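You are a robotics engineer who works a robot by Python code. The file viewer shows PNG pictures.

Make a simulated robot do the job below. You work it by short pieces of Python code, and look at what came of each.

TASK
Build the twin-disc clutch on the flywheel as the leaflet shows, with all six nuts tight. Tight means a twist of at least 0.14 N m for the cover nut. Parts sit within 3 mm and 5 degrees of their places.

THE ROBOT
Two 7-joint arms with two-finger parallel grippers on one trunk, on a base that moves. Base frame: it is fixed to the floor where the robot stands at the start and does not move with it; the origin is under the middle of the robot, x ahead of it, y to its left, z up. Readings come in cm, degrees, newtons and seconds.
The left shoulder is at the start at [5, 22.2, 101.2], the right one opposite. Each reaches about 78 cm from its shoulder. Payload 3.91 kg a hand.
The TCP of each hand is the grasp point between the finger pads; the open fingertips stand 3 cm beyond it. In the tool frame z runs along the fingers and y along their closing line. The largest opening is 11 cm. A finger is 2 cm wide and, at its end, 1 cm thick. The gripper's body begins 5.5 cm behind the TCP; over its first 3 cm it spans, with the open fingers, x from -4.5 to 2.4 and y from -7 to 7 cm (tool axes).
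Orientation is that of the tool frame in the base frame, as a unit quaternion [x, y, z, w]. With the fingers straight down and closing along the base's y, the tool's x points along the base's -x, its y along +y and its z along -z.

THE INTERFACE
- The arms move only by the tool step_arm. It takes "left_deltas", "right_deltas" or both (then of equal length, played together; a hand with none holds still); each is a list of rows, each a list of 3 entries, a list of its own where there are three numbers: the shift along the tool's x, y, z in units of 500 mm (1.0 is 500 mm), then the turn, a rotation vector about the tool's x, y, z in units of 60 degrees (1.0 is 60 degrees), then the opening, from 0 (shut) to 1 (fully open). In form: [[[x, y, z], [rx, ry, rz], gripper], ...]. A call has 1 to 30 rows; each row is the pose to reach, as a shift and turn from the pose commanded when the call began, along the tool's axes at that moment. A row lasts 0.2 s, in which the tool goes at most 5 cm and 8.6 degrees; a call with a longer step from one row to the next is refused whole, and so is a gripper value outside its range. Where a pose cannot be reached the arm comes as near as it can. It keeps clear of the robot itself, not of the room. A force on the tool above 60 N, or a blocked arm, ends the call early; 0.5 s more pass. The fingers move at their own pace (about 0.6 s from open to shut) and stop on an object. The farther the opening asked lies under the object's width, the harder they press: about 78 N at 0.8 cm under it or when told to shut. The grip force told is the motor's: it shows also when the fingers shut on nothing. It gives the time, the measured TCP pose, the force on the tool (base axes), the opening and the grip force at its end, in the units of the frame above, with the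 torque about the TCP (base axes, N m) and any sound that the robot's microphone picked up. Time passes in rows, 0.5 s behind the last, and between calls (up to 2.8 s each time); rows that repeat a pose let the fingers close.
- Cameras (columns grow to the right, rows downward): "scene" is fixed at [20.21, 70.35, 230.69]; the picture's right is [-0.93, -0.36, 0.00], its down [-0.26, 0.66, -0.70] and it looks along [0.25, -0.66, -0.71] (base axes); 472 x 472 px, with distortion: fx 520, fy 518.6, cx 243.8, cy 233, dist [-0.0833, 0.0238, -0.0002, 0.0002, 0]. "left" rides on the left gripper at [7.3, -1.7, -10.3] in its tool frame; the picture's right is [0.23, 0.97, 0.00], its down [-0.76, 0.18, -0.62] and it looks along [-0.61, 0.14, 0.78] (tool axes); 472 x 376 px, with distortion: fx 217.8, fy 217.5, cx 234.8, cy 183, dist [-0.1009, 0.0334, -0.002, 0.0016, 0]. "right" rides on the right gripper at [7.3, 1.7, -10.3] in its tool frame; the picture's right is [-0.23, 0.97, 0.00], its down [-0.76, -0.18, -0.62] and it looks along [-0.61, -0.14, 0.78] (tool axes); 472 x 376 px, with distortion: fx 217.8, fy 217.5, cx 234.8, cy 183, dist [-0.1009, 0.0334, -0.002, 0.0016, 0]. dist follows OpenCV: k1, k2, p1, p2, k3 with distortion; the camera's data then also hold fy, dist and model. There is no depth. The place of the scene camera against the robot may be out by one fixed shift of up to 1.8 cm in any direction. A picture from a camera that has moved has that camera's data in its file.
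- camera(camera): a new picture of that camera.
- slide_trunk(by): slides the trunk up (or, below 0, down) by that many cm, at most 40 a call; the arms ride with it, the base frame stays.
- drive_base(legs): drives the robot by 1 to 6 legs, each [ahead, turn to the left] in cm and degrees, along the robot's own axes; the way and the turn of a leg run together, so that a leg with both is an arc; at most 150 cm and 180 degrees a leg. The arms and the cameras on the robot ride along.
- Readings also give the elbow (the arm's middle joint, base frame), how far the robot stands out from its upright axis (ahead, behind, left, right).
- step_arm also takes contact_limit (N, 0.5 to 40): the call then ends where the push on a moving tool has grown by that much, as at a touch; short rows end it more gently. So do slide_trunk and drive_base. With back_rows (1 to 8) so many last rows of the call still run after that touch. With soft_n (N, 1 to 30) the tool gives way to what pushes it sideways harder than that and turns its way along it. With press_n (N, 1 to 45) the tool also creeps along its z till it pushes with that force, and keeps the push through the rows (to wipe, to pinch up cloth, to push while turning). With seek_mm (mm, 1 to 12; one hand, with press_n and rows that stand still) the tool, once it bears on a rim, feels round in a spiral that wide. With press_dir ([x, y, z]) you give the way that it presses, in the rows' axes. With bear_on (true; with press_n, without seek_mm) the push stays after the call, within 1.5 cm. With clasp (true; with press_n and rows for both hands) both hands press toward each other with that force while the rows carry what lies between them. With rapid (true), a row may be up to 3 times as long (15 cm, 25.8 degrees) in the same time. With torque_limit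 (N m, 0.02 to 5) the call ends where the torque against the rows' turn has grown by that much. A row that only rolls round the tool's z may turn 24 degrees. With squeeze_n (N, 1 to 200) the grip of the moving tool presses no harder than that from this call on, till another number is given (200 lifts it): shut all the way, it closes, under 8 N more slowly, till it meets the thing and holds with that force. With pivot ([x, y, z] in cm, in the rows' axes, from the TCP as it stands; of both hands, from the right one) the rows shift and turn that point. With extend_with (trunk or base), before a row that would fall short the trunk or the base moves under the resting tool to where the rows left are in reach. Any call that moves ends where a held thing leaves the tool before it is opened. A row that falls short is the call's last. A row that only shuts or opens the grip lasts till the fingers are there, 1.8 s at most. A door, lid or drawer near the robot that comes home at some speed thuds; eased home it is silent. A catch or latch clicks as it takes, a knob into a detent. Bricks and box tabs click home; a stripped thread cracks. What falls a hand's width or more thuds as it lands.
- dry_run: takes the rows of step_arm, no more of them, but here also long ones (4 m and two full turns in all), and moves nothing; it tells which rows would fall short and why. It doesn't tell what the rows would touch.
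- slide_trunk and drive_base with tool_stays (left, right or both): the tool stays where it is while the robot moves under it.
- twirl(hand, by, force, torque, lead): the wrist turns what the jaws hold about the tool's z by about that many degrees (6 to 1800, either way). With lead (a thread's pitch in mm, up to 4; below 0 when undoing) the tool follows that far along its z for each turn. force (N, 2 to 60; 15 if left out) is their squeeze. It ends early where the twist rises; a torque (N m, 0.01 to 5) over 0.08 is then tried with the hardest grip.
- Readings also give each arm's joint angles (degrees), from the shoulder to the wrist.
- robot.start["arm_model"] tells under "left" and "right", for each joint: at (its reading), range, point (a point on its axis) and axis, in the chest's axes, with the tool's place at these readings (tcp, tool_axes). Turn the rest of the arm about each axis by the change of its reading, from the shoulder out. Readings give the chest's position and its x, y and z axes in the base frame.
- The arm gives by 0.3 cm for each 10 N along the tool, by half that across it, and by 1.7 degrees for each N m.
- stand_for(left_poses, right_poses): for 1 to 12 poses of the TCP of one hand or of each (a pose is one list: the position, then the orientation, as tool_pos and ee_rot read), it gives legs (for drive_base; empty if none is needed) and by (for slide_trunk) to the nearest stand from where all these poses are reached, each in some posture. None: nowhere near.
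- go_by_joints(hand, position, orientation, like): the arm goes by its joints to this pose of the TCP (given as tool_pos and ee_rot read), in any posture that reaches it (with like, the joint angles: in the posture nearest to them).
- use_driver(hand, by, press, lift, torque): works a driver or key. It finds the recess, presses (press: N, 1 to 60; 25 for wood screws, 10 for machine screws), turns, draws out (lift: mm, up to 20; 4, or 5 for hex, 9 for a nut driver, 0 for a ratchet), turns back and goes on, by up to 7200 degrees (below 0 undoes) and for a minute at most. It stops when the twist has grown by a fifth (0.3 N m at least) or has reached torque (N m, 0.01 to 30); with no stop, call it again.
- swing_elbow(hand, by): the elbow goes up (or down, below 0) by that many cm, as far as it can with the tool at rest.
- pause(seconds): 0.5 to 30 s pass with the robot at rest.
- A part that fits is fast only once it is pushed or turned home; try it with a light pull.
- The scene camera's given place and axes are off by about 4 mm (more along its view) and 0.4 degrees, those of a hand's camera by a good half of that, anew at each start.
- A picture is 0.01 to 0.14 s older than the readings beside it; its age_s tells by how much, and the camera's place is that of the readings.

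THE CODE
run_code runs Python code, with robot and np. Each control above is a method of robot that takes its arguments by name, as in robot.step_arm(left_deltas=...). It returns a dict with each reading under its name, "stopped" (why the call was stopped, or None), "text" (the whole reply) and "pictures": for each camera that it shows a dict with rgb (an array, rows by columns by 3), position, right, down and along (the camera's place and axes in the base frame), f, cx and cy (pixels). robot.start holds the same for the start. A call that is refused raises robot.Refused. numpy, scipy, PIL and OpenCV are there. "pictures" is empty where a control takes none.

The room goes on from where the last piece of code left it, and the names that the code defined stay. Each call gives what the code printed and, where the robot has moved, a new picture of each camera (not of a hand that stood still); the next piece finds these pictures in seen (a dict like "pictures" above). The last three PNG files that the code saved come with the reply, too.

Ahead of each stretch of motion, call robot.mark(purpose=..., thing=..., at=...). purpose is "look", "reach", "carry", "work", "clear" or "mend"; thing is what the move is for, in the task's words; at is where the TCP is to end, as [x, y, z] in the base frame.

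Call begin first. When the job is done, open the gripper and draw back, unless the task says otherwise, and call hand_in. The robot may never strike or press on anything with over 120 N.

Request:
begin()

```text
The code runs in /workdir/runs/start0.
t: 0.0
left_tool_pos: [40.44, -0.82, 119.4]
left_ee_rot: [-0.001, 1.0, 0.0, 0.001]
left_wrist_force: [0.4, 0.0, 0.0]
left_torque: [0.01, 0.02, -0.02]
left_width: 11.01
left_gripper_force: 0.0
left_joint angles: [144.2, -5.4, -110.7, 41.0, -35.1, 115.2, -131.0]
left_elbow: [22.75, 17.68, 124.75]
right_tool_pos: [27.46, -35.68, 119.68]
right_ee_rot: [-0.001, 1.0, 0.0, 0.0]
right_wrist_force: [-0.1, -0.2, -0.4]
right_torque: [0.02, 0.0, 0.02]
right_width: 10.99
right_gripper_force: 0.1
right_joint angles: [11.2, 142.0, 18.0, 85.9, 145.3, -115.2, 12.6]
right_elbow: [2.39, -40.13, 124.82]
trunk travel left (down, up): [-25.4, 22.9]
robot x, y, heading: [0.23, -0.06, 0.3]
stands out: [45.1, 29.3, 29.3, 46.9]
chest position: [0.03, -0.0, 101.2]
chest axes: [[1.0, 0.0, 0.0], [0.0, 1.0, 0.0], [0.0, 0.0, 1.0]]
at 0 s; pictures: scene, right, left
```

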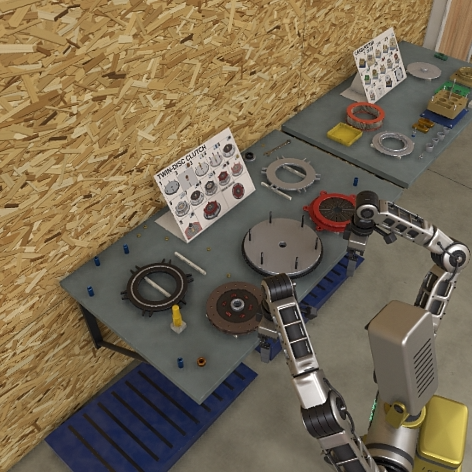

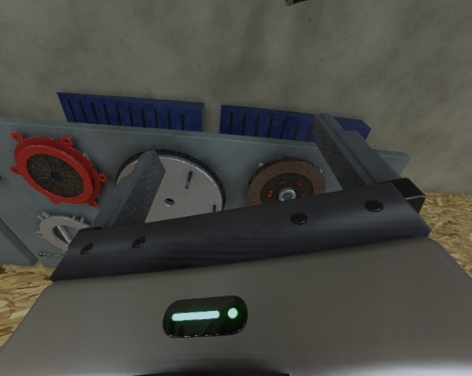

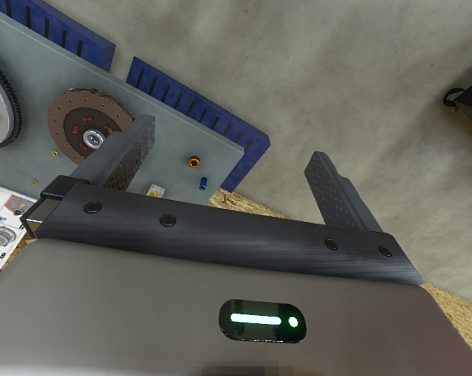

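```python
import cv2, numpy as np
from PIL import Image
print(robot.start.keys())
for k,v in robot.start.items():
    if k not in ('pictures','text'): print(k, v)
P=robot.start['pictures']
for k,v in P.items():
    print(k,{a:(b if a!='rgb' else b.shape) for a,b in v.items()})
def save(img,name,box=None,s=3):
    if box is not None:
        img=img[box[1]:box[3],box[0]:box[2]]
    im=cv2.resize(np.ascontiguousarray(img),None,fx=s,fy=s,interpolation=cv2.INTER_CUBIC)
    Image.fromarray(im).save(name)
save(P['scene']['rgb'],'a.png',(140,115,270,255),8)
save(P['scene']['rgb'],'b.png',(50,130,400,410),4)
```

```text
dict_keys(['stopped', 'text', 't', 'left_tool_pos', 'left_ee_rot', 'left_wrist_force', 'left_torque', 'left_width', 'left_gripper_force', 'left_joint angles', 'left_elbow', 'right_tool_pos', 'right_ee_rot', 'right_wrist_force', 'right_torque', 'right_width', 'right_gripper_force', 'right_joint angles', 'right_elbow', 'trunk travel left (down, up)', 'robot x, y, heading', 'stands out', 'chest position', 'chest axes', 'pictures', 'arm_model'])
stopped None
t 0.0
left_tool_pos [40.44, -0.82, 119.4]
left_ee_rot [-0.001, 1.0, 0.0, 0.001]
left_wrist_force [0.4, 0.0, 0.0]
left_torque [0.01, 0.02, -0.02]
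left_width 11.01
left_gripper_force 0.0
left_joint angles [144.2, -5.4, -110.7, 41.0, -35.1, 115.2, -131.0]
left_elbow [22.75, 17.68, 124.75]
right_tool_pos [27.46, -35.68, 119.68]
right_ee_rot [-0.001, 1.0, 0.0, 0.0]
right_wrist_force [-0.1, -0.2, -0.4]
right_torque [0.02, 0.0, 0.02]
right_width 10.99
right_gripper_force 0.1
right_joint angles [11.2, 142.0, 18.0, 85.9, 145.3, -115.2, 12.6]
right_elbow [2.39, -40.13, 124.82]
trunk travel left (down, up) [-25.4, 22.9]
robot x, y, heading [0.23, -0.06, 0.3]
stands out [45.1, 29.3, 29.3, 46.9]
chest position [0.03, -0.0, 101.2]
chest axes [[1.0, 0.0, 0.0], [0.0, 1.0, 0.0], [0.0, 0.0, 1.0]]
arm_model {'left': {'at': [144.18, -5.38, -110.73, 41.03, -35.12, 115.16, -131.02], 'range': [[-66.0, 170.0], [-23.0, 147.0], [-147.0, 147.0], [2.0, 144.0], [-164.0, 164.0], [-115.0, 115.0], [-172.0, 172.0]], 'point': [[5.0, 15.78, 0.0], [5.0, 22.22, 0.0], [10.2, 21.39, 7.21], [22.81, 17.57, 23.47], [28.7, 12.57, 28.88], [40.33, -0.79, 37.23], [40.34, -0.79, 31.73]], 'axis': [[0.0, -1.0, 0.0], [-0.8109, 0.0, 0.5852], [-0.5826, 0.0938, -0.8073], [0.7778, 0.3524, -0.5204], [-0.5942, 0.682, -0.4263], [0.754, 0.6569, 0.0], [-0.0008, 0.001, 1.0]], 'slides': [False, False, False, False, False, False, False], 'tcp': [40.35, -0.81, 18.23], 'tool_axes': [[-1.0, -0.0007, -0.0008], [-0.0007, 1.0, -0.001], [0.0008, -0.001, -1.0]]}, 'right': {'at': [11.15, 141.96, 17.98, 85.87, 145.28, -115.17, 12.64], 'range': [[-66.0, 170.0], [-23.0, 147.0], [-147.0, 147.0], [2.0, 144.0], [-164.0, 164.0], [-115.0, 115.0], [-172.0, 172.0]], 'point': [[5.0, -15.78, 0.0], [5.0, -22.22, 0.0], [3.64, -27.73, 6.9], [2.26, -40.08, 23.74], [9.96, -39.51, 29.15], [27.26, -35.63, 37.47], [27.26, -35.64, 31.97]], 'axis': [[0.0, -1.0, 0.0], [-0.9811, 0.0, -0.1934], [-0.1524, -0.6162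, 0.7727], [-0.4162, 0.7491, 0.5153], [0.8831, 0.1981, 0.4253], [0.2188, -0.9758, 0.0002], [0.0001, -0.0002, -1.0]], 'slides': [False, False, False, False, False, False, False], 'tcp': [27.26, -35.64, 18.47], 'tool_axes': [[-1.0, 0.0001, -0.0001], [0.0001, 1.0, -0.0002], [0.0001, -0.0002, -1.0]]}}
scene {'position': array([ 20.21,  70.35, 230.69]), 'right': array([-0.9322, -0.3621,  0.    ]), 'down': array([-0.2576,  0.6632, -0.7027]), 'along': array([ 0.2544, -0.655 , -0.7115]), 'f': 520.0, 'cx': 243.8, 'cy': 233.0, 'fy': 518.6, 'dist': array([-0.0833,  0.0238, -0.0002,  0.0002,  0.    ]), 'model': 'radial', 'age_s': 0.089, 'rgb': (472, 472, 3)}
right {'position': array([ 20.07, -33.86, 129.73]), 'right': array([2.272e-01, 9.738e-01, 5.000e-04]), 'down': array([ 0.762 , -0.178 ,  0.6226]), 'along': array([ 0.6064, -0.1411, -0.7826]), 'f': 217.8, 'cx': 234.8, 'cy': 183.0, 'fy': 217.5, 'dist': array([-0.1009,  0.0334, -0.002 ,  0.0016,  0.    ]), 'model': 'radial', 'age_s': 0.085, 'rgb': (376, 472, 3)}
left {'position': array([ 33.11,  -2.44, 129.7 ]), 'right': array([-2.282e-01,  9.736e-01, -7.000e-04]), 'down': array([0.7616, 0.1789, 0.623 ]), 'along': array([ 0.6066,  0.1416, -0.7823]), 'f': 217.8, 'cx': 234.8, 'cy': 183.0, 'fy': 217.5, 'dist': array([-0.1009,  0.0334, -0.002 ,  0.0016,  0.    ]), 'model': 'radial', 'age_s': 0.069, 'rgb': (376, 472, 3)}
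at 0 s; pictures: a.png, b.png
```

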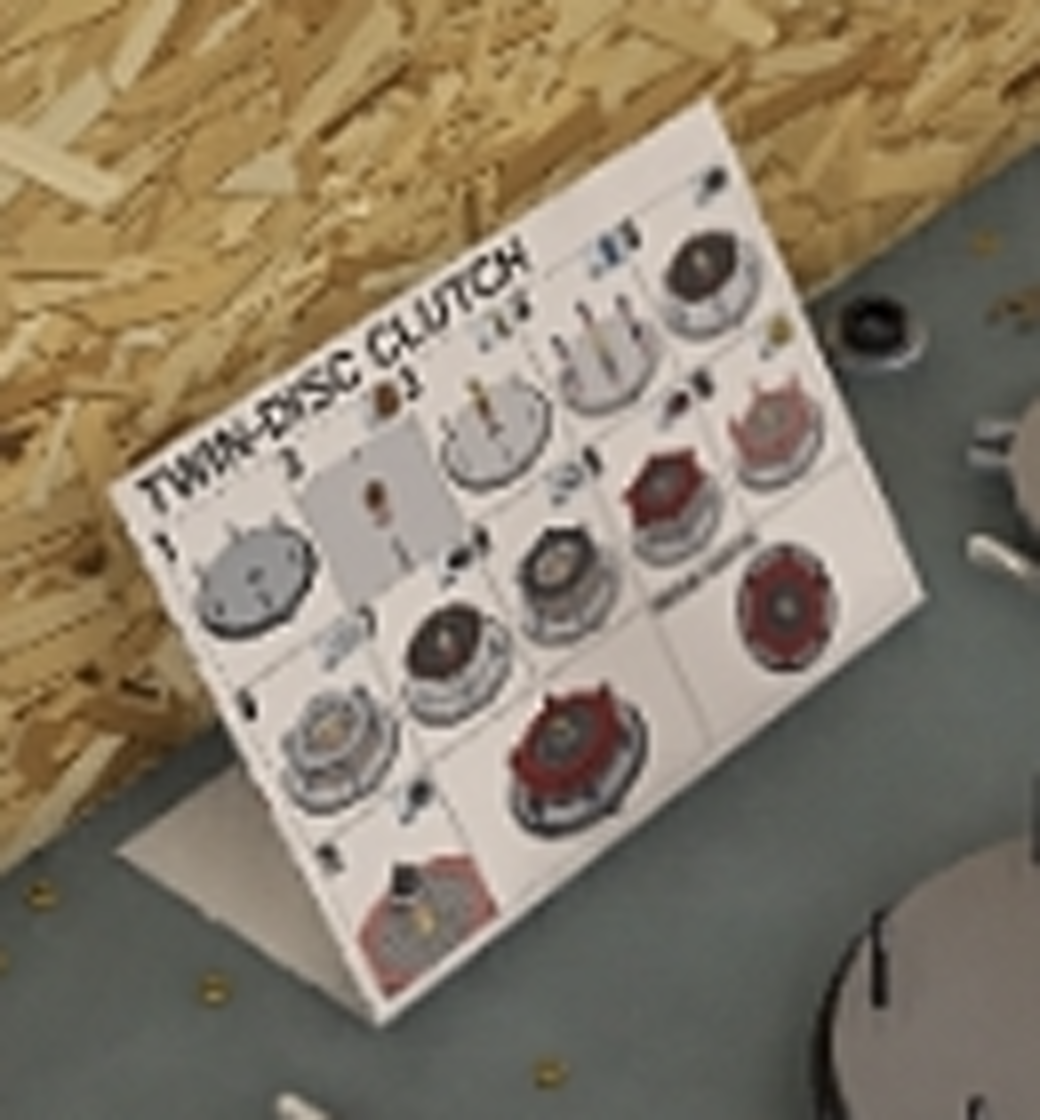

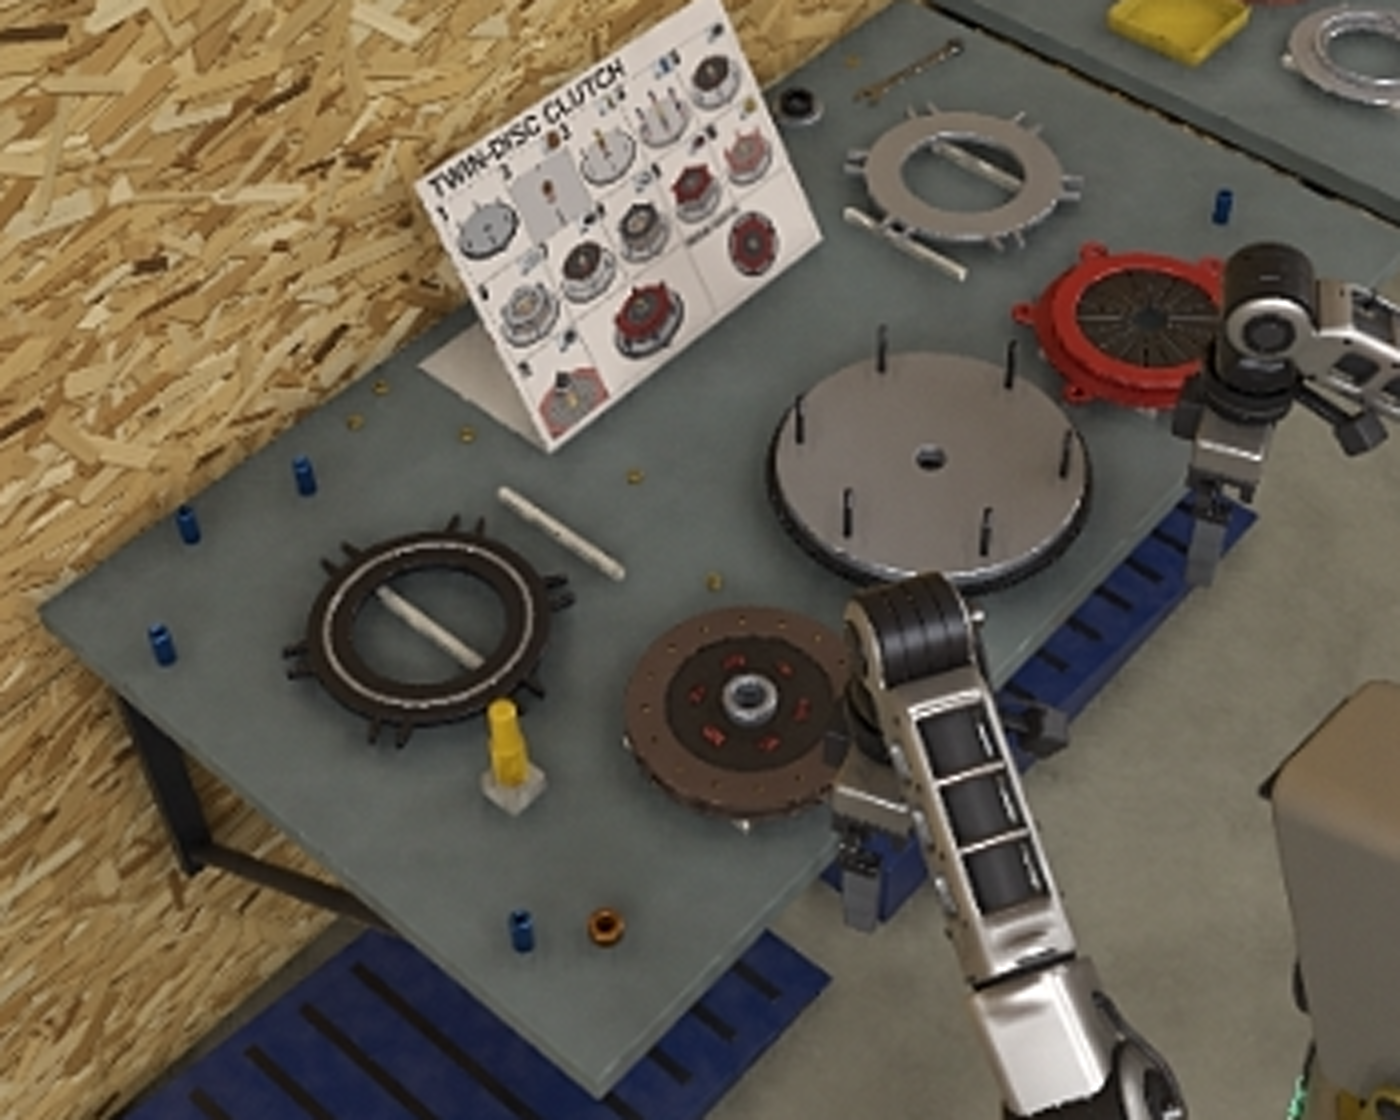

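```python
from scipy.spatial.transform import Rotation as Rot
def camK(c): return np.array([[c['f'],0,c['cx']],[0,c['fy'],c['cy']],[0,0,1.]])
def camR(c):
    R=np.stack([c['right'],c['down'],c['along']],1).astype(float)
    U,_,Vt=np.linalg.svd(R); return U@Vt
def ray(c,uv):
    uv=np.array(uv,float).reshape(-1,1,2)
    p=cv2.undistortPointsIter(uv,camK(c),np.array(c['dist'],float),None,None,(cv2.TERM_CRITERIA_COUNT|cv2.TERM_CRITERIA_EPS,100,1e-9)).reshape(-1,2)
    d=np.c_[p,np.ones(len(p))]@camR(c).T
    d/=np.linalg.norm(d,axis=1)[:,None]
    return d if len(d)>1 else d[0]
def onz(c,uv,z):
    d=ray(c,uv); o=np.array(c['position'],float)
    if d.ndim==1: return o+d*(z-o[2])/d[2]
    return o+d*((z-o[2])/d[:,2])[:,None]
def proj(c,X):
    X=np.array(X,float).reshape(-1,3)
    Xc=(X-np.array(c['position']))@camR(c)
    uv,_=cv2.projectPoints(Xc,np.zeros(3),np.zeros(3),camK(c),np.array(c['dist'],float))
    uv=uv.reshape(-1,2)
    return uv if len(uv)>1 else uv[0]
def tri(obs):
    A=np.zeros((3,3));b=np.zeros(3)
    for c,uv in obs:
        d=ray(c,uv);M=np.eye(3)-np.outer(d,d);A+=M;b+=M@np.array(c['position'])
    X=np.linalg.solve(A,b)
    return X,[np.round(proj(c,X)-np.array(uv),1) for c,uv in obs]
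np.set_printoptions(precision=2,suppress=True,linewidth=160)
def crop(img,name,box,s=4,grid=20):
    x0,y0,x1,y1=box
    im=cv2.resize(np.ascontiguousarray(img[y0:y1,x0:x1]),None,fx=s,fy=s,interpolation=cv2.INTER_CUBIC)
    if grid:
        for x in range((x0//grid+1)*grid,x1,grid):
            X=int((x-x0+0.5)*s); cv2.line(im,(X,0),(X,8),(255,255,0),1); cv2.putText(im,str(x),(X-12,20),0,0.4,(255,255,0),1)
        for y in range((y0//grid+1)*grid,y1,grid):
            Y=int((y-y0+0.5)*s); cv2.line(im,(0,Y),(8,Y),(255,255,0),1); cv2.putText(im,str(y),(10,Y+4),0,0.4,(255,255,0),1)
    Image.fromarray(im).save(name)
S0=P['scene'];L0=P['left'];R0=P['right']
crop(R0['rgb'],'a.png',(0,80,420,280),3)
crop(L0['rgb'],'b.png',(0,40,280,260),4)
crop(S0['rgb'],'c.png',(230,20,472,280),5)
```

```text
at 0 s; pictures: a.png, b.png, c.png
```

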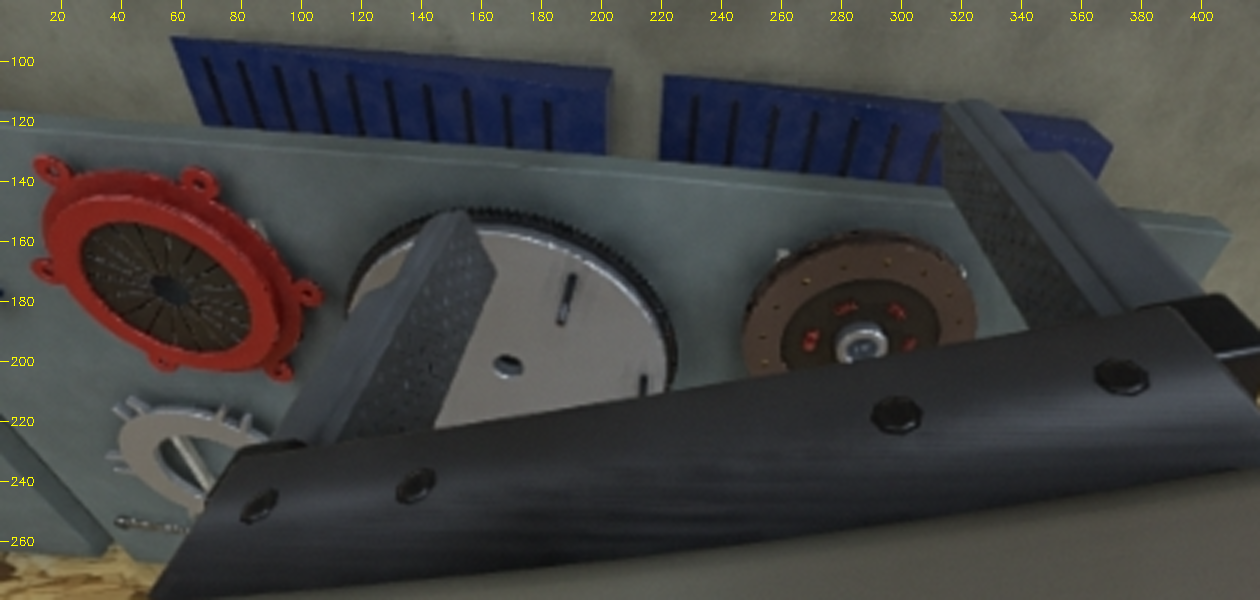

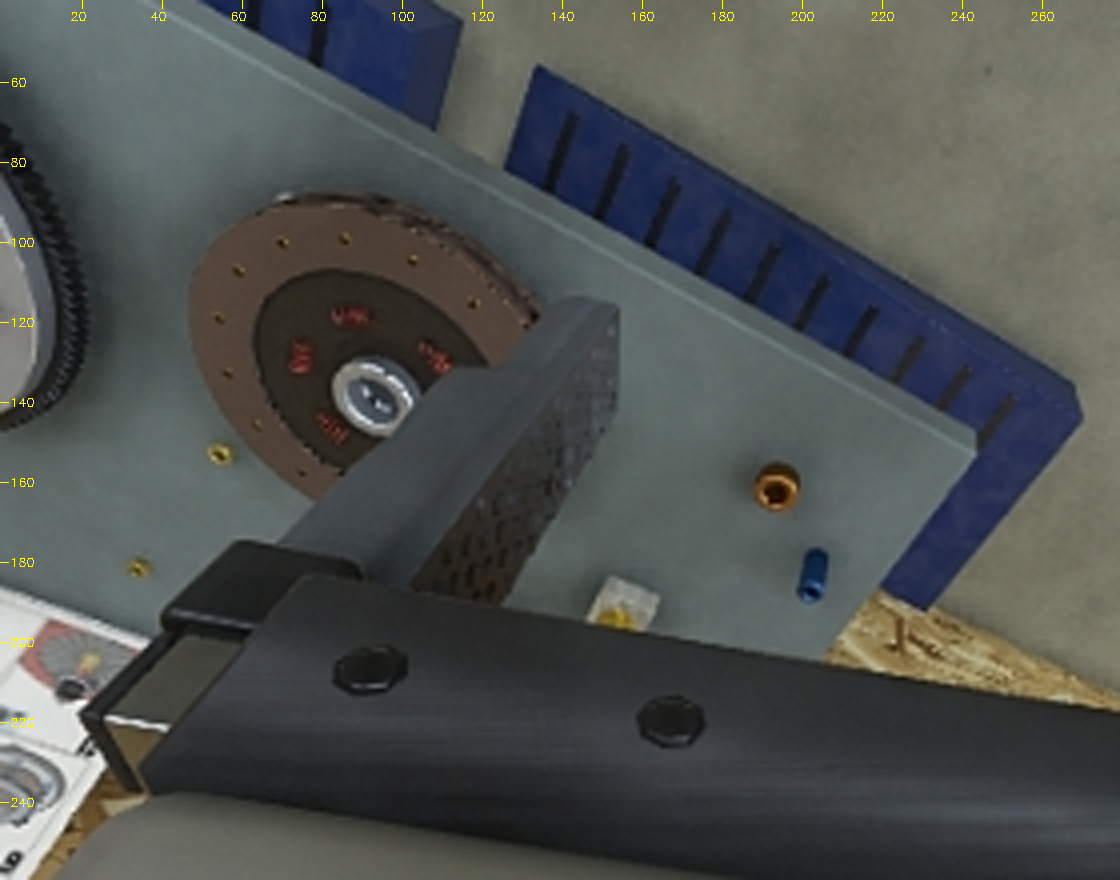

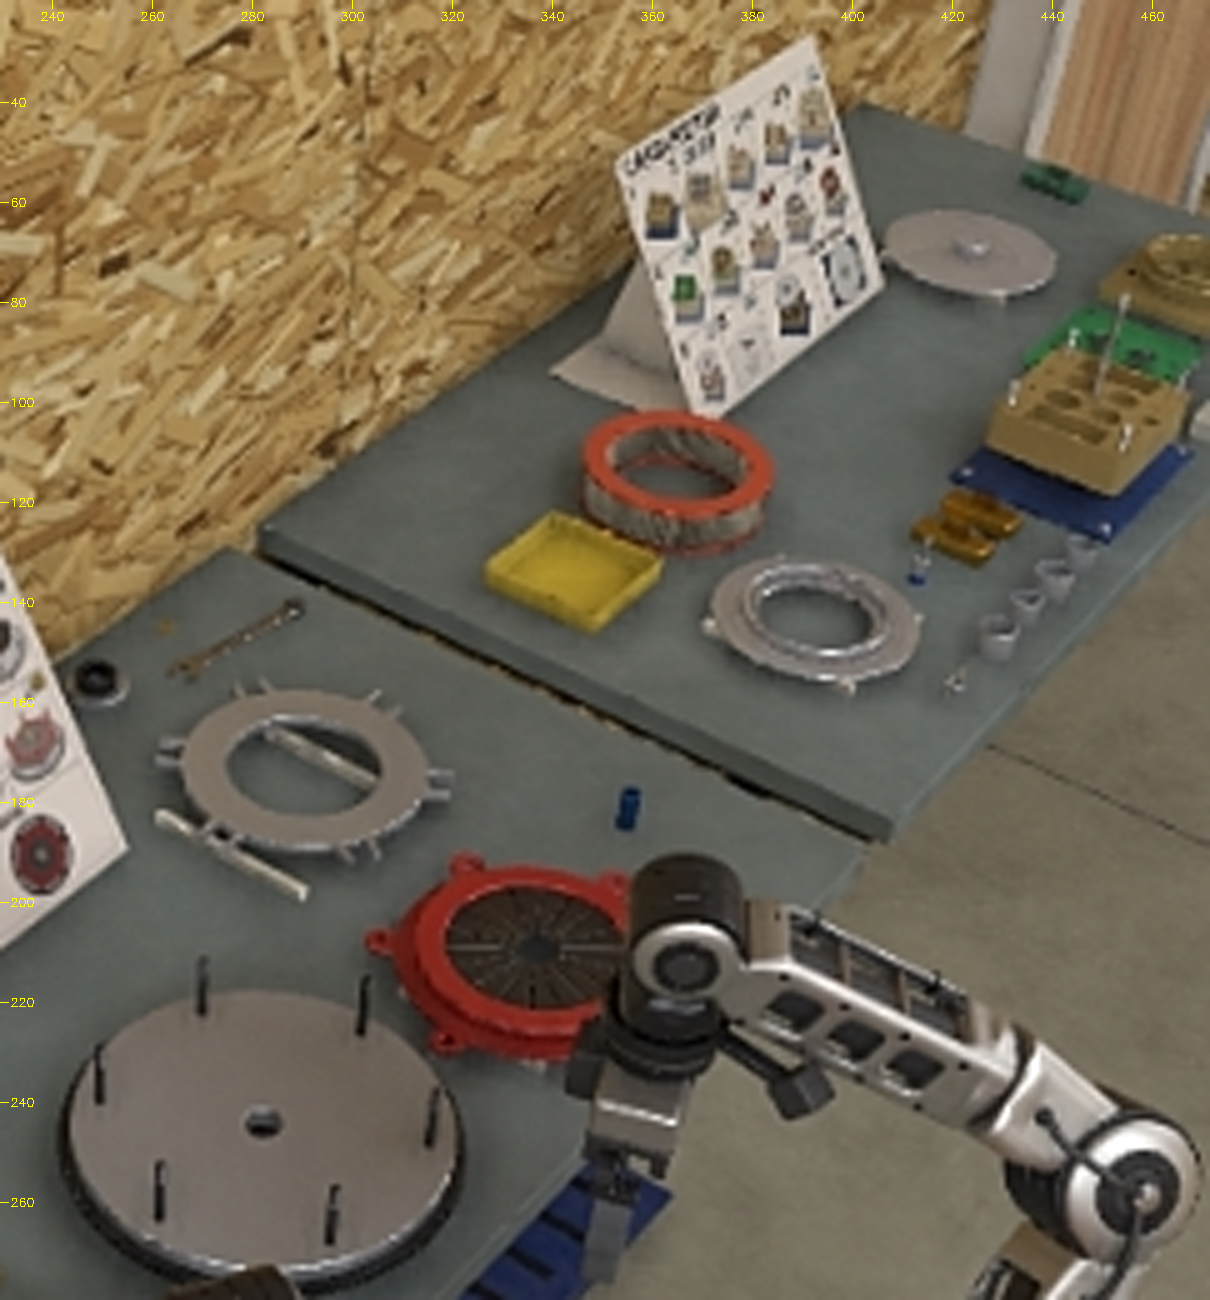

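```python
def sc4(x,y): return (50+x/4-0.375,130+y/4-0.375)
def Lp(x,y): return (x/4-0.375,40+y/4-0.375)
def Rp(x,y): return (x/3-0.33,80+y/3-0.33)
print('corner',tri([(S0,sc4(600,1090)),(L0,Lp(977,455)),(R0,Rp(1230,235))]))
print('bush top',tri([(S0,sc4(606,924)),(L0,Lp(777,493))]))
print('spacer top',tri([(S0,sc4(520,917)),(L0,Lp(811,593))]))
print('hub top',tri([(S0,sc4(749,693)),(L0,Lp(375,398)),(R0,Rp(863,347))]))
print('nut',tri([(S0,sc4(715,581)),(L0,Lp(220,454))]))
print('nut',tri([(S0,sc4(635,477)),(L0,Lp(139,568))]))
print('fly',tri([(S0,sc4(930,457)),(R0,Rp(508,366))]))
print('cover',tri([(S0,sc4(1152,318)),(R0,Rp(171,290))]))
```

```text
corner (array([60.07,  6.13, 81.45]), [array([-1. , -0.5]), array([-0.3, -1.8]), array([0.9, 0.2])])
bush top (array([64.3 , -5.65, 84.57]), [array([0.1, 0.2]), array([-0.2,  0.2])])
spacer top (array([70.17, -2.54, 86.67]), [array([0.2, 0.6]), array([-0.6,  0.5])])
hub top (array([ 61.39, -29.1 ,  86.63]), [array([-0. ,  1.8]), array([-1.5, -0.8]), array([-0.3,  1.8])])
nut (array([ 70.28, -42.42,  83.41]), [array([-0.4,  0.9]), array([-1.7,  0. ])])
nut (array([ 82.77, -52.22,  82.83]), [array([-0.5,  0.8]), array([-1.7, -0. ])])
fly (array([ 55.53, -60.76,  87.44]), [array([0.1, 1.3]), array([-1.1,  1.4])])
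cover (array([ 41.12, -88.64,  86.  ]), [array([-0.9,  1.6]), array([-3.1,  1. ])])
at 0 s; pictures: none, as the robot has not moved
```

```python
zt=82.3
pts={'cornerFL':sc4(600,1090),'cornerBL':sc4(42,608),'cornerBR':(275,128.5),'cornerFR':(403,189),
'leafBL':sc4(548,452),'leafBR':sc4(822,238),'leafFoot':sc4(418,365),
'sp1':sc4(522,945),'sp2':sc4(165,660),'sp3':sc4(191,538),'sp4':sc4(306,490),'sp5':sc4(1221,218),
'n1':sc4(715,583),'n2':sc4(635,478),'n3':sc4(467,435),'n4':sc4(355,423),'n5':sc4(380,387),'n6':sc4(852,63),
'bush':sc4(606,930),'pilot':sc4(515,790),'bear':sc4(800,108),'spanA':sc4(865,98),'spanB':sc4(955,48)}
for k,v in pts.items(): print(k,onz(S0,v,zt))
for k,v,z in [('press',sc4(432,625),85),('inter',sc4(963,175),85),('fly',sc4(930,457),87)]: print(k,onz(S0,v,z))
def topview(c,z,x0,x1,y0,y1,s=8):
    # picture up = +x, right = -y
    xs=np.arange(x1,x0,-1/s); ys=np.arange(y1,y0,-1/s)
    X,Y=np.meshgrid(xs,ys,indexing='ij')
    Pw=np.c_[X.ravel(),Y.ravel(),np.full(X.size,z)]
    uv=proj(c,Pw).astype(np.float32).reshape(X.shape+(2,))
    im=cv2.remap(c['rgb'],uv[...,0],uv[...,1],cv2.INTER_CUBIC)
    return im
def topgrid(im,x0,x1,y0,y1,s,g=10):
    im=im.copy()
    for x in np.arange(np.ceil(x0/g)*g,x1,g):
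        r=int((x1-x)*s); cv2.line(im,(0,r),(10,r),(255,255,0),1); cv2.putText(im,f'{x:g}',(12,r+4),0,0.4,(255,255,0),1)
    for y in np.arange(np.ceil(y0/g)*g,y1,g):
        r=int((y1-y)*s); cv2.line(im,(r,0),(r,10),(255,255,0),1); cv2.putText(im,f'{y:g}',(r-10,22),0,0.4,(255,255,0),1)
    return im
Image.fromarray(topgrid(topview(S0,83,0,130,-160,20,7),0,130,-160,20,7)).save('a.png')
```

```text
cornerFL [59.49  6.52 82.3 ]
cornerBL [127.57 -17.9   82.3 ]
cornerBR [  85.46 -140.98   82.3 ]
cornerFR [  17.65 -117.24   82.3 ]
leafBL [ 92.35 -53.11  82.3 ]
leafBR [ 78.45 -93.3   82.3 ]
leafFoot [110.23 -59.45  82.3 ]
sp1 [70.56 -2.66 82.3 ]
sp2 [113.46 -16.95  82.3 ]
sp3 [119.24 -30.47  82.3 ]
sp4 [112.11 -39.93  82.3 ]
sp5 [  38.34 -112.66   82.3 ]
n1 [ 70.58 -43.51  82.3 ]
n2 [ 82.92 -53.02  82.3 ]
n3 [100.89 -52.3   82.3 ]
n4 [112.16 -49.71  82.3 ]
n5 [112.32 -55.17  82.3 ]
n6 [  86.39 -125.12   82.3 ]
bush [64.83 -6.4  82.3 ]
pilot [ 77.7  -15.97  82.3 ]
bear [  89.05 -114.44   82.3 ]
spanA [  82.58 -119.06   82.3 ]
spanB [  75.75 -132.63   82.3 ]
press [ 91.45 -27.65  85.  ]
inter [  66.53 -106.14   85.  ]
fly [ 55.88 -61.78  87.  ]
at 0 s; pictures: a.png
```

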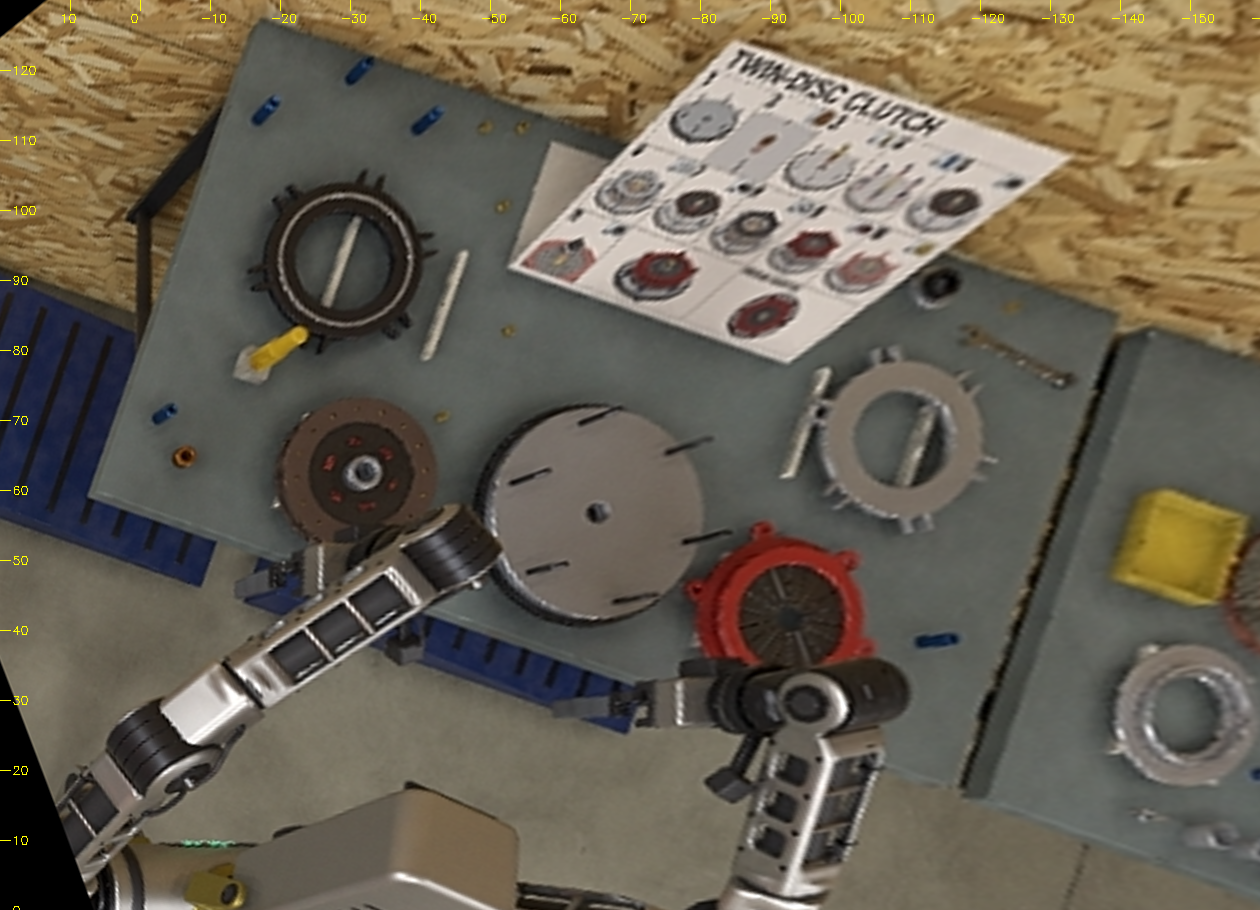

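```python
O=np.array([59.5,6.5,0]); ang=np.arctan2(-41.85,123.7); 
U=np.array([np.cos(ang),np.sin(ang),0]);V=np.array([-np.sin(ang),np.cos(ang),0]);Z=np.array([0,0,1.])
print(np.degrees(ang))
def T(p): p=np.array(p,float); return np.stack([(p-O)@U,(p-O)@V,p[...,2]],-1)
def W(u,v,z): return O+u*U+v*V+z*Z
for k,v in pts.items(): print(k,T(onz(S0,v,zt)))
print('robot',T([0,0,0]))
for nm,obs in [('p1 FL bottom',[(L0,Lp(1075,385)),(R0,Rp(1090,120))]),('p1 FL top',[(L0,Lp(1083,418)),(R0,Rp(1112,147)),(S0,sc4(830,978))]),
   ('p1 FR bottom',[(L0,Lp(538,66)),(R0,Rp(665,74))]),('p2 FL top',[(L0,Lp(463,20)),(R0,Rp(612,69))]),('p2 FR',[(S0,sc4(1257,517)),(R0,Rp(171,37))])]:
    X,e=tri(obs); print(nm,X,T(X),e)
crop(S0['rgb'],'a.png',(0,230,472,472),3)
```

```text
-18.691629977988384
cornerFL [-0.02  0.01 82.3 ]
cornerBL [72.3 -1.3 82.3]
cornerBR [  71.86 -131.38   82.3 ]
cornerFR [   0.01 -130.63   82.3 ]
leafBL [ 50.22 -45.94  82.3 ]
leafBR [ 49.94 -88.46  82.3 ]
leafFoot [ 69.19 -46.21  82.3 ]
sp1 [13.41 -5.13 82.3 ]
sp2 [58.63 -4.92 82.3 ]
sp3 [ 68.44 -15.87  82.3 ]
sp4 [ 64.72 -27.12  82.3 ]
sp5 [  18.15 -119.66   82.3 ]
n1 [ 26.53 -43.82  82.3 ]
n2 [ 41.26 -48.87  82.3 ]
n3 [ 58.05 -42.43  82.3 ]
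n4 [ 67.9  -36.37  82.3 ]
n5 [ 69.8  -41.49  82.3 ]
n6 [  67.65 -116.07   82.3 ]
bush [  9.18 -10.51  82.3 ]
pilot [ 24.44 -15.45  82.3 ]
bear [  66.75 -105.09   82.3 ]
spanA [  62.1  -111.54   82.3 ]
spanB [  59.98 -126.58   82.3 ]
robot [-54.28 -25.23   0.  ]
p1 FL bottom [89.2  33.25  1.06] [19.56 34.86  1.06] [array([ 0.6, -0.9]), array([-0.3,  1.1])]
p1 FL top [46.59 -1.75 91.49] [ -9.59 -11.96  91.49] [array([-49. , -36.8]), array([49.1,  7.9]), array([-8.2,  4.3])]
p1 FR bottom [ 60.9  -51.7   -0.53] [ 19.98 -54.68  -0.53] [array([ 0.4, -0.7]), array([-0.1,  0.7])]
p2 FL top [ 57.44 -61.77  -0.94] [ 19.93 -65.33  -0.94] [array([ 0.3, -0.6]), array([-0.1,  0.5])]
p2 FR [  27.25 -130.81   17.72] [  13.46 -140.41   17.72] [array([0.3, 0.2]), array([0. , 0.4])]
at 0 s; pictures: a.png
```

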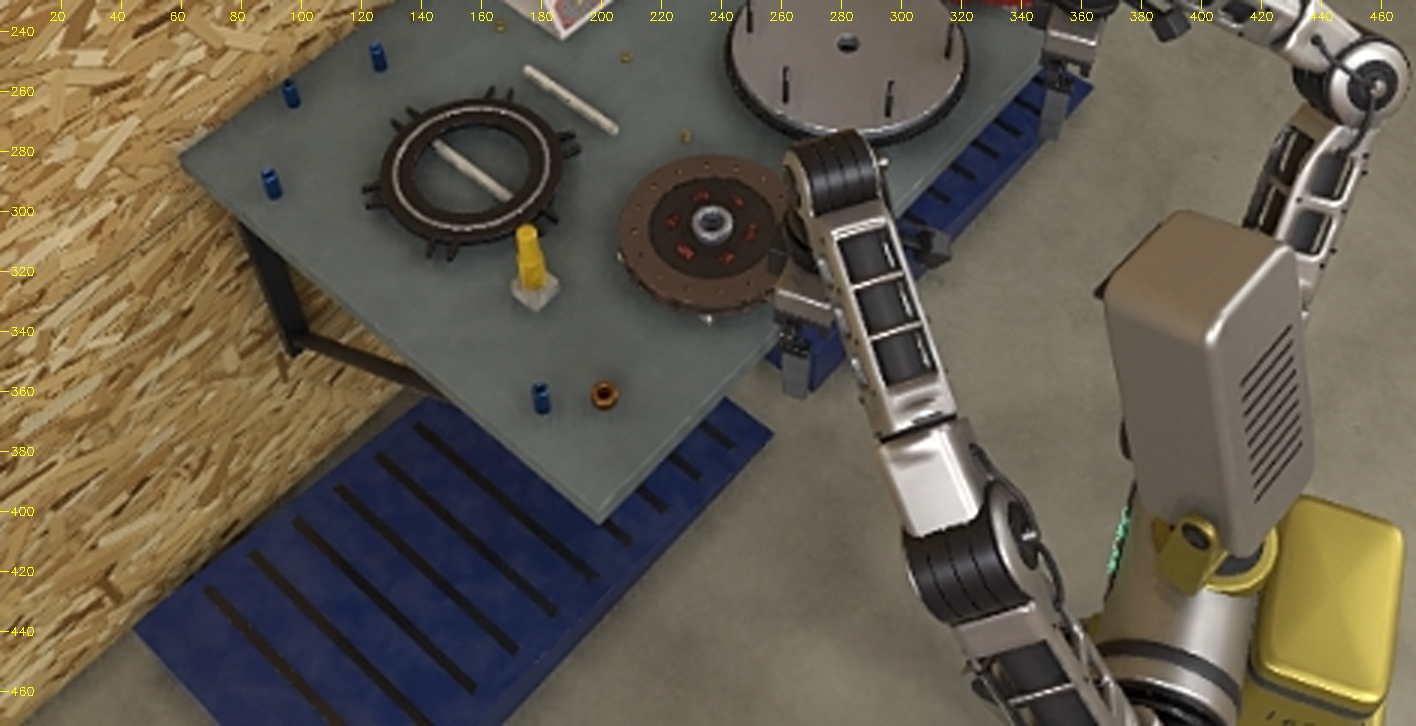

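```python
AM=robot.start['arm_model']
def fk(hand,q):
    m=AM[hand]; R=np.eye(3); t=np.zeros(3); pts=[];axs=[]
    for i in range(7):
        p=np.array(m['point'][i]);a=np.array(m['axis'][i]);a=a/np.linalg.norm(a)
        pts.append(R@p+t);axs.append(R@a)
        Ri=Rot.from_rotvec(a*np.radians(q[i]-m['at'][i])).as_matrix()
        t=R@(p-Ri@p)+t; R=R@Ri
    return R@np.array(m['tcp'])+t, R@np.array(m['tool_axes']).T, np.array(pts), np.array(axs)
for h in('left','right'):
    print(fk(h,AM[h]['at'])[:2]); print(fk(h,[0]*7)[:3])
def Rtool(yaw,tilt=0,roll=0):
    # table frame: yaw 0 = camera on robot side, closing along v; tilt>0 points fingers toward heading yaw
    R0=np.array([[-1,0,0],[0,1,0],[0,0,-1.]])
    return (Rot.from_euler('z',np.degrees(ang)+yaw,degrees=True)*Rot.from_euler('y',-tilt,degrees=True)).as_matrix()@R0@Rot.from_euler('z',roll,degrees=True).as_matrix()
def quat(R): return list(map(float,Rot.from_matrix(R).as_quat()))
def standT(r):
    x=np.zeros(3);th=0
    for a,t in r['legs']:
        t=np.radians(t)
        if abs(t)<1e-6: x=x+a*np.array([np.cos(th),np.sin(th),0])
        else: x=x+a/t*np.array([np.sin(th+t)-np.sin(th),np.cos(th)-np.cos(th+t),0])
        th+=t
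    return T(x)[:2],np.degrees(th-ang)
for (u,v) in [(18,-65),(41,-49),(58,-42),(68,-36),(69.8,-41.5),(68,-116),(58.6,-5)]:
    for tilt in (0,45):
        r=robot.stand_for(left_poses=[list(map(float,W(u,v,84)))+quat(Rtool(0,tilt))])
        print(u,v,tilt,r if (u==18 and tilt==0) else '', standT(r) if r.get('legs') else r['text'],r.get('by'))
```

```text
(array([40.35, -0.81, 18.23]), array([[-1., -0.,  0.],
       [-0.,  1., -0.],
       [-0., -0., -1.]]))
(array([  5.01,  22.21, -77.56]), array([[-1.,  0.,  0.],
       [ 0.,  1.,  0.],
       [-0.,  0., -1.]]), array([[  5.  ,  15.78,   0.  ],
       [  5.  ,  22.22,   0.  ],
       [  5.  ,  22.23,  -8.93],
       [  7.01,  22.23, -29.76],
       [  5.  ,  22.22, -38.98],
       [  5.  ,  22.23, -58.56],
       [  5.01,  22.22, -64.06]]))
(array([ 27.26, -35.64,  18.47]), array([[-1.,  0.,  0.],
       [ 0.,  1., -0.],
       [-0., -0., -1.]]))
(array([  4.99, -22.23, -77.57]), array([[-1.,  0.,  0.],
       [ 0.,  1., -0.],
       [-0., -0., -1.]]), array([[  5.  , -15.78,   0.  ],
       [  5.  , -22.22,   0.  ],
       [  5.  , -22.21,  -8.93],
       [  7.  , -22.21, -29.77],
       [  5.  , -22.22, -38.98],
       [  4.99, -22.23, -58.57],
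       [  4.99, -22.23, -64.07]]))
18 -65 0 {'stopped': None, 'text': 'legs: [[0.0, -63.4], [50.31, 0.0], [0.0, 63.4]]\nby: 0.0', 'legs': [[0.0, -63.4], [50.31, 0.0], [0.0, 63.4]], 'by': 0.0, 'pictures': {}} (array([-18.52, -60.62]), np.float64(18.691629977988384)) 0.0
18 -65 45  (array([-28.05, -55.94]), np.float64(18.691629977988384)) 0.0
41 -49 0  (array([-11.44, -58.23]), np.float64(-11.308370022011605)) -10.0
41 -49 45  (array([-16.14, -67.75]), np.float64(18.691629977988384)) 0.0
58 -42 0  (array([-16.24, -44.03]), np.float64(-71.30837002201162)) -10.0
58 -42 45  (array([-11.44, -58.23]), np.float64(-11.308370022011605)) -10.0
68 -36 0  legs: None
by: None None
68 -36 45  (array([-16.24, -44.03]), np.float64(-71.30837002201162)) -10.0
69.8 -41.5 0  legs: None
by: None None
69.8 -41.5 45  (array([-16.24, -44.03]), np.float64(-71.30837002201162)) -10.0
68 -116 0  legs: None
by: None None
68 -116 45  (array([ -18.28, -108.05]), np.float64(-71.30837002201162)) -10.0
58.6 -5 0  (array([-11.76,  12.91]), np.float64(-71.30837002201162)) 0.0
58.6 -5 45  (array([-18.76, -13.21]), np.float64(-41.30837002201161)) 0.0
at 0 s; pictures: scene
```

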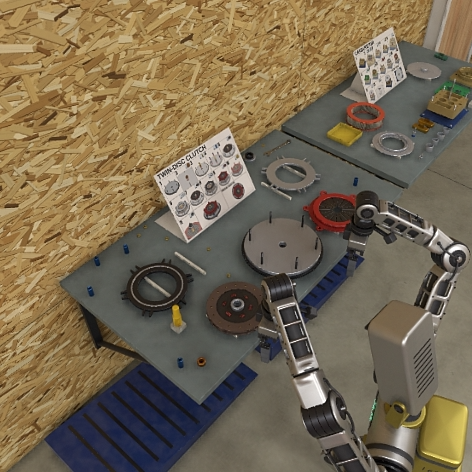

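```python
import time
t0=time.time();res=[]
rng=np.random.default_rng(0)
for i in range(40):
    u=rng.uniform(56,68);v=rng.uniform(-130,0);h=rng.choice(['left','right'])
    r=robot.stand_for(**{h+'_poses':[list(map(float,W(u,v,84)))+quat(Rtool(0,0))]})
    if r.get('legs'):
        s=standT(r);res.append((s[0][0],s[0][1],s[1],u,v,h=='left',r['by']))
    else: print('none',round(u,1),round(v,1),h)
    if time.time()-t0>100: break
for x in sorted(res,reverse=True): print(np.array(x))
```

```text
none 63.6 -94.9 left
none 67.0 -51.1 right
none 65.8 -129.6 left
none 63.8 -50.0 right
none 64.2 -45.4 right
none 64.3 -79.4 right
none 64.7 -61.7 left
none 67.2 -83.5 right
none 62.9 -88.2 right
none 60.1 -79.1 right
none 66.7 -100.5 right
none 65.4 -98.9 right
none 60.9 -104.2 right
none 63.0 -91.2 left
none 64.1 -104.1 right
none 63.5 -9.5 left
none 67.5 -65.0 left
none 61.1 -49.4 left
none 67.4 -70.2 right
none 65.1 -65.3 left
none 65.4 -76.1 right
none 64.8 -37.6 right
none 67.1 -4.2 right
none 66.4 -2.4 left
none 67.5 -110.7 right
none 66.7 -23.1 right
[-11.76  12.91  48.69  62.52  -8.44   0.     0.  ]
[-11.76  12.91  48.69  60.6   -0.36   0.     0.  ]
[ -15.93 -115.18   78.69   60.38 -116.29    0.    -10.  ]
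[ -15.93 -115.18   78.69   58.77 -123.24    0.    -10.  ]
[-16.14 -67.75  78.69  59.72 -66.84   0.   -10.  ]
[-16.14 -67.75  78.69  59.6  -75.05   0.   -10.  ]
[-16.14 -67.75  78.69  57.8  -71.46   0.   -10.  ]
[-16.36 -20.31  78.69  57.01 -21.76   0.   -10.  ]
[-16.36 -20.31 -71.31  58.11 -17.79   1.   -10.  ]
[-16.36 -20.31 -71.31  56.2  -24.27   1.   -10.  ]
[ -18.28 -108.05  -71.31   56.34 -113.84    1.    -10.  ]
[-18.47 -84.38  78.69  56.7  -86.3    0.     0.  ]
[-18.66 -36.94  78.69  57.38 -35.23   0.     0.  ]
[-18.66 -36.94  78.69  56.4  -35.14   0.     0.  ]
at 0 s; pictures: scene
```

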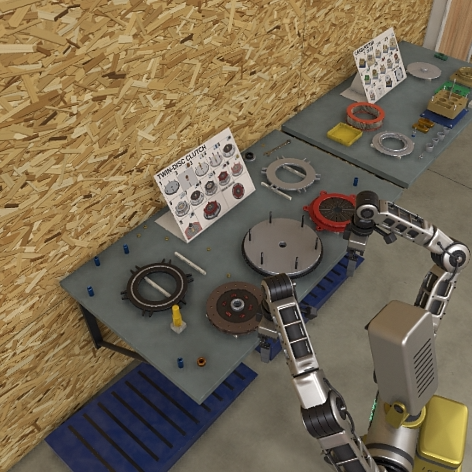

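```python
import io,contextlib
t0=time.time();res2=[]
for i in range(120):
    u=rng.uniform(40,66);v=rng.uniform(-125,-5);h=rng.choice(['left','right']);tl=rng.choice([0,20,45])
    r=robot.stand_for(**{h+'_poses':[list(map(float,W(u,v,84)))+quat(Rtool(0,tl))]})
    if r.get('legs'):
        s=standT(r);res2.append((round(s[1]),round(s[0][0],1),round(s[0][1],1),r['by']))
    if time.time()-t0>100: break
for hd in sorted(set(x[0] for x in res2)):
    print(hd,sorted(set(x[1:] for x in res2 if x[0]==hd),reverse=True)[:5])
```

```text
-71 [(np.float64(-11.8), np.float64(12.9), 0.0), (np.float64(-16.1), np.float64(-67.7), -10.0), (np.float64(-16.2), np.float64(-44.0), -10.0), (np.float64(-16.4), np.float64(-20.3), -10.0), (np.float64(-18.3), np.float64(-108.1), -10.0)]
-41 [(np.float64(-16.0), np.float64(-91.5), -10.0), (np.float64(-16.2), np.float64(-44.0), -10.0), (np.float64(-16.4), np.float64(-20.3), -10.0), (np.float64(-18.5), np.float64(-60.6), -10.0), (np.float64(-18.8), np.float64(-13.2), 0.0)]
-11 [(np.float64(-13.5), np.float64(-122.3), -10.0), (np.float64(-13.6), np.float64(-98.6), -10.0), (np.float64(-13.7), np.float64(-74.8), -10.0), (np.float64(-13.8), np.float64(-51.1), 0.0), (np.float64(-13.9), np.float64(-27.4), 0.0)]
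4 [(np.float64(-13.8), np.float64(-51.1), 0.0), (np.float64(-13.9), np.float64(-27.4), 0.0), (np.float64(-16.2), np.float64(-44.0), 0.0), (np.float64(-18.7), np.float64(-36.9), 0.0)]
19 [(np.float64(-13.7), np.float64(-74.8), -10.0), (np.float64(-13.8), np.float64(-51.1), -10.0), (np.float64(-16.1), np.float64(-67.7), 0.0), (np.float64(-16.2), np.float64(-44.0), 0.0), (np.float64(-16.4), np.float64(3.4), 0.0)]
34 [(np.float64(-11.8), np.float64(12.9), 0.0), (np.float64(-16.0), np.float64(-91.5), -10.0), (np.float64(-16.2), np.float64(-44.0), -10.0), (np.float64(-18.5), np.float64(-60.6), 0.0), (np.float64(-18.8), np.float64(-13.2), 0.0)]
49 [(np.float64(-11.8), np.float64(12.9), 0.0), (np.float64(-16.2), np.float64(-44.0), -10.0), (np.float64(-16.4), np.float64(-20.3), -10.0), (np.float64(-18.3), np.float64(-108.1), -10.0), (np.float64(-18.5), np.float64(-84.4), -10.0)]
79 [(np.float64(-15.9), np.float64(-115.2), -10.0), (np.float64(-16.0), np.float64(-91.5), -10.0), (np.float64(-16.1), np.float64(-67.7), -10.0), (np.float64(-16.2), np.float64(-44.0), -10.0), (np.float64(-16.4), np.float64(-20.3), -10.0)]
at 0 s; pictures: scene
```

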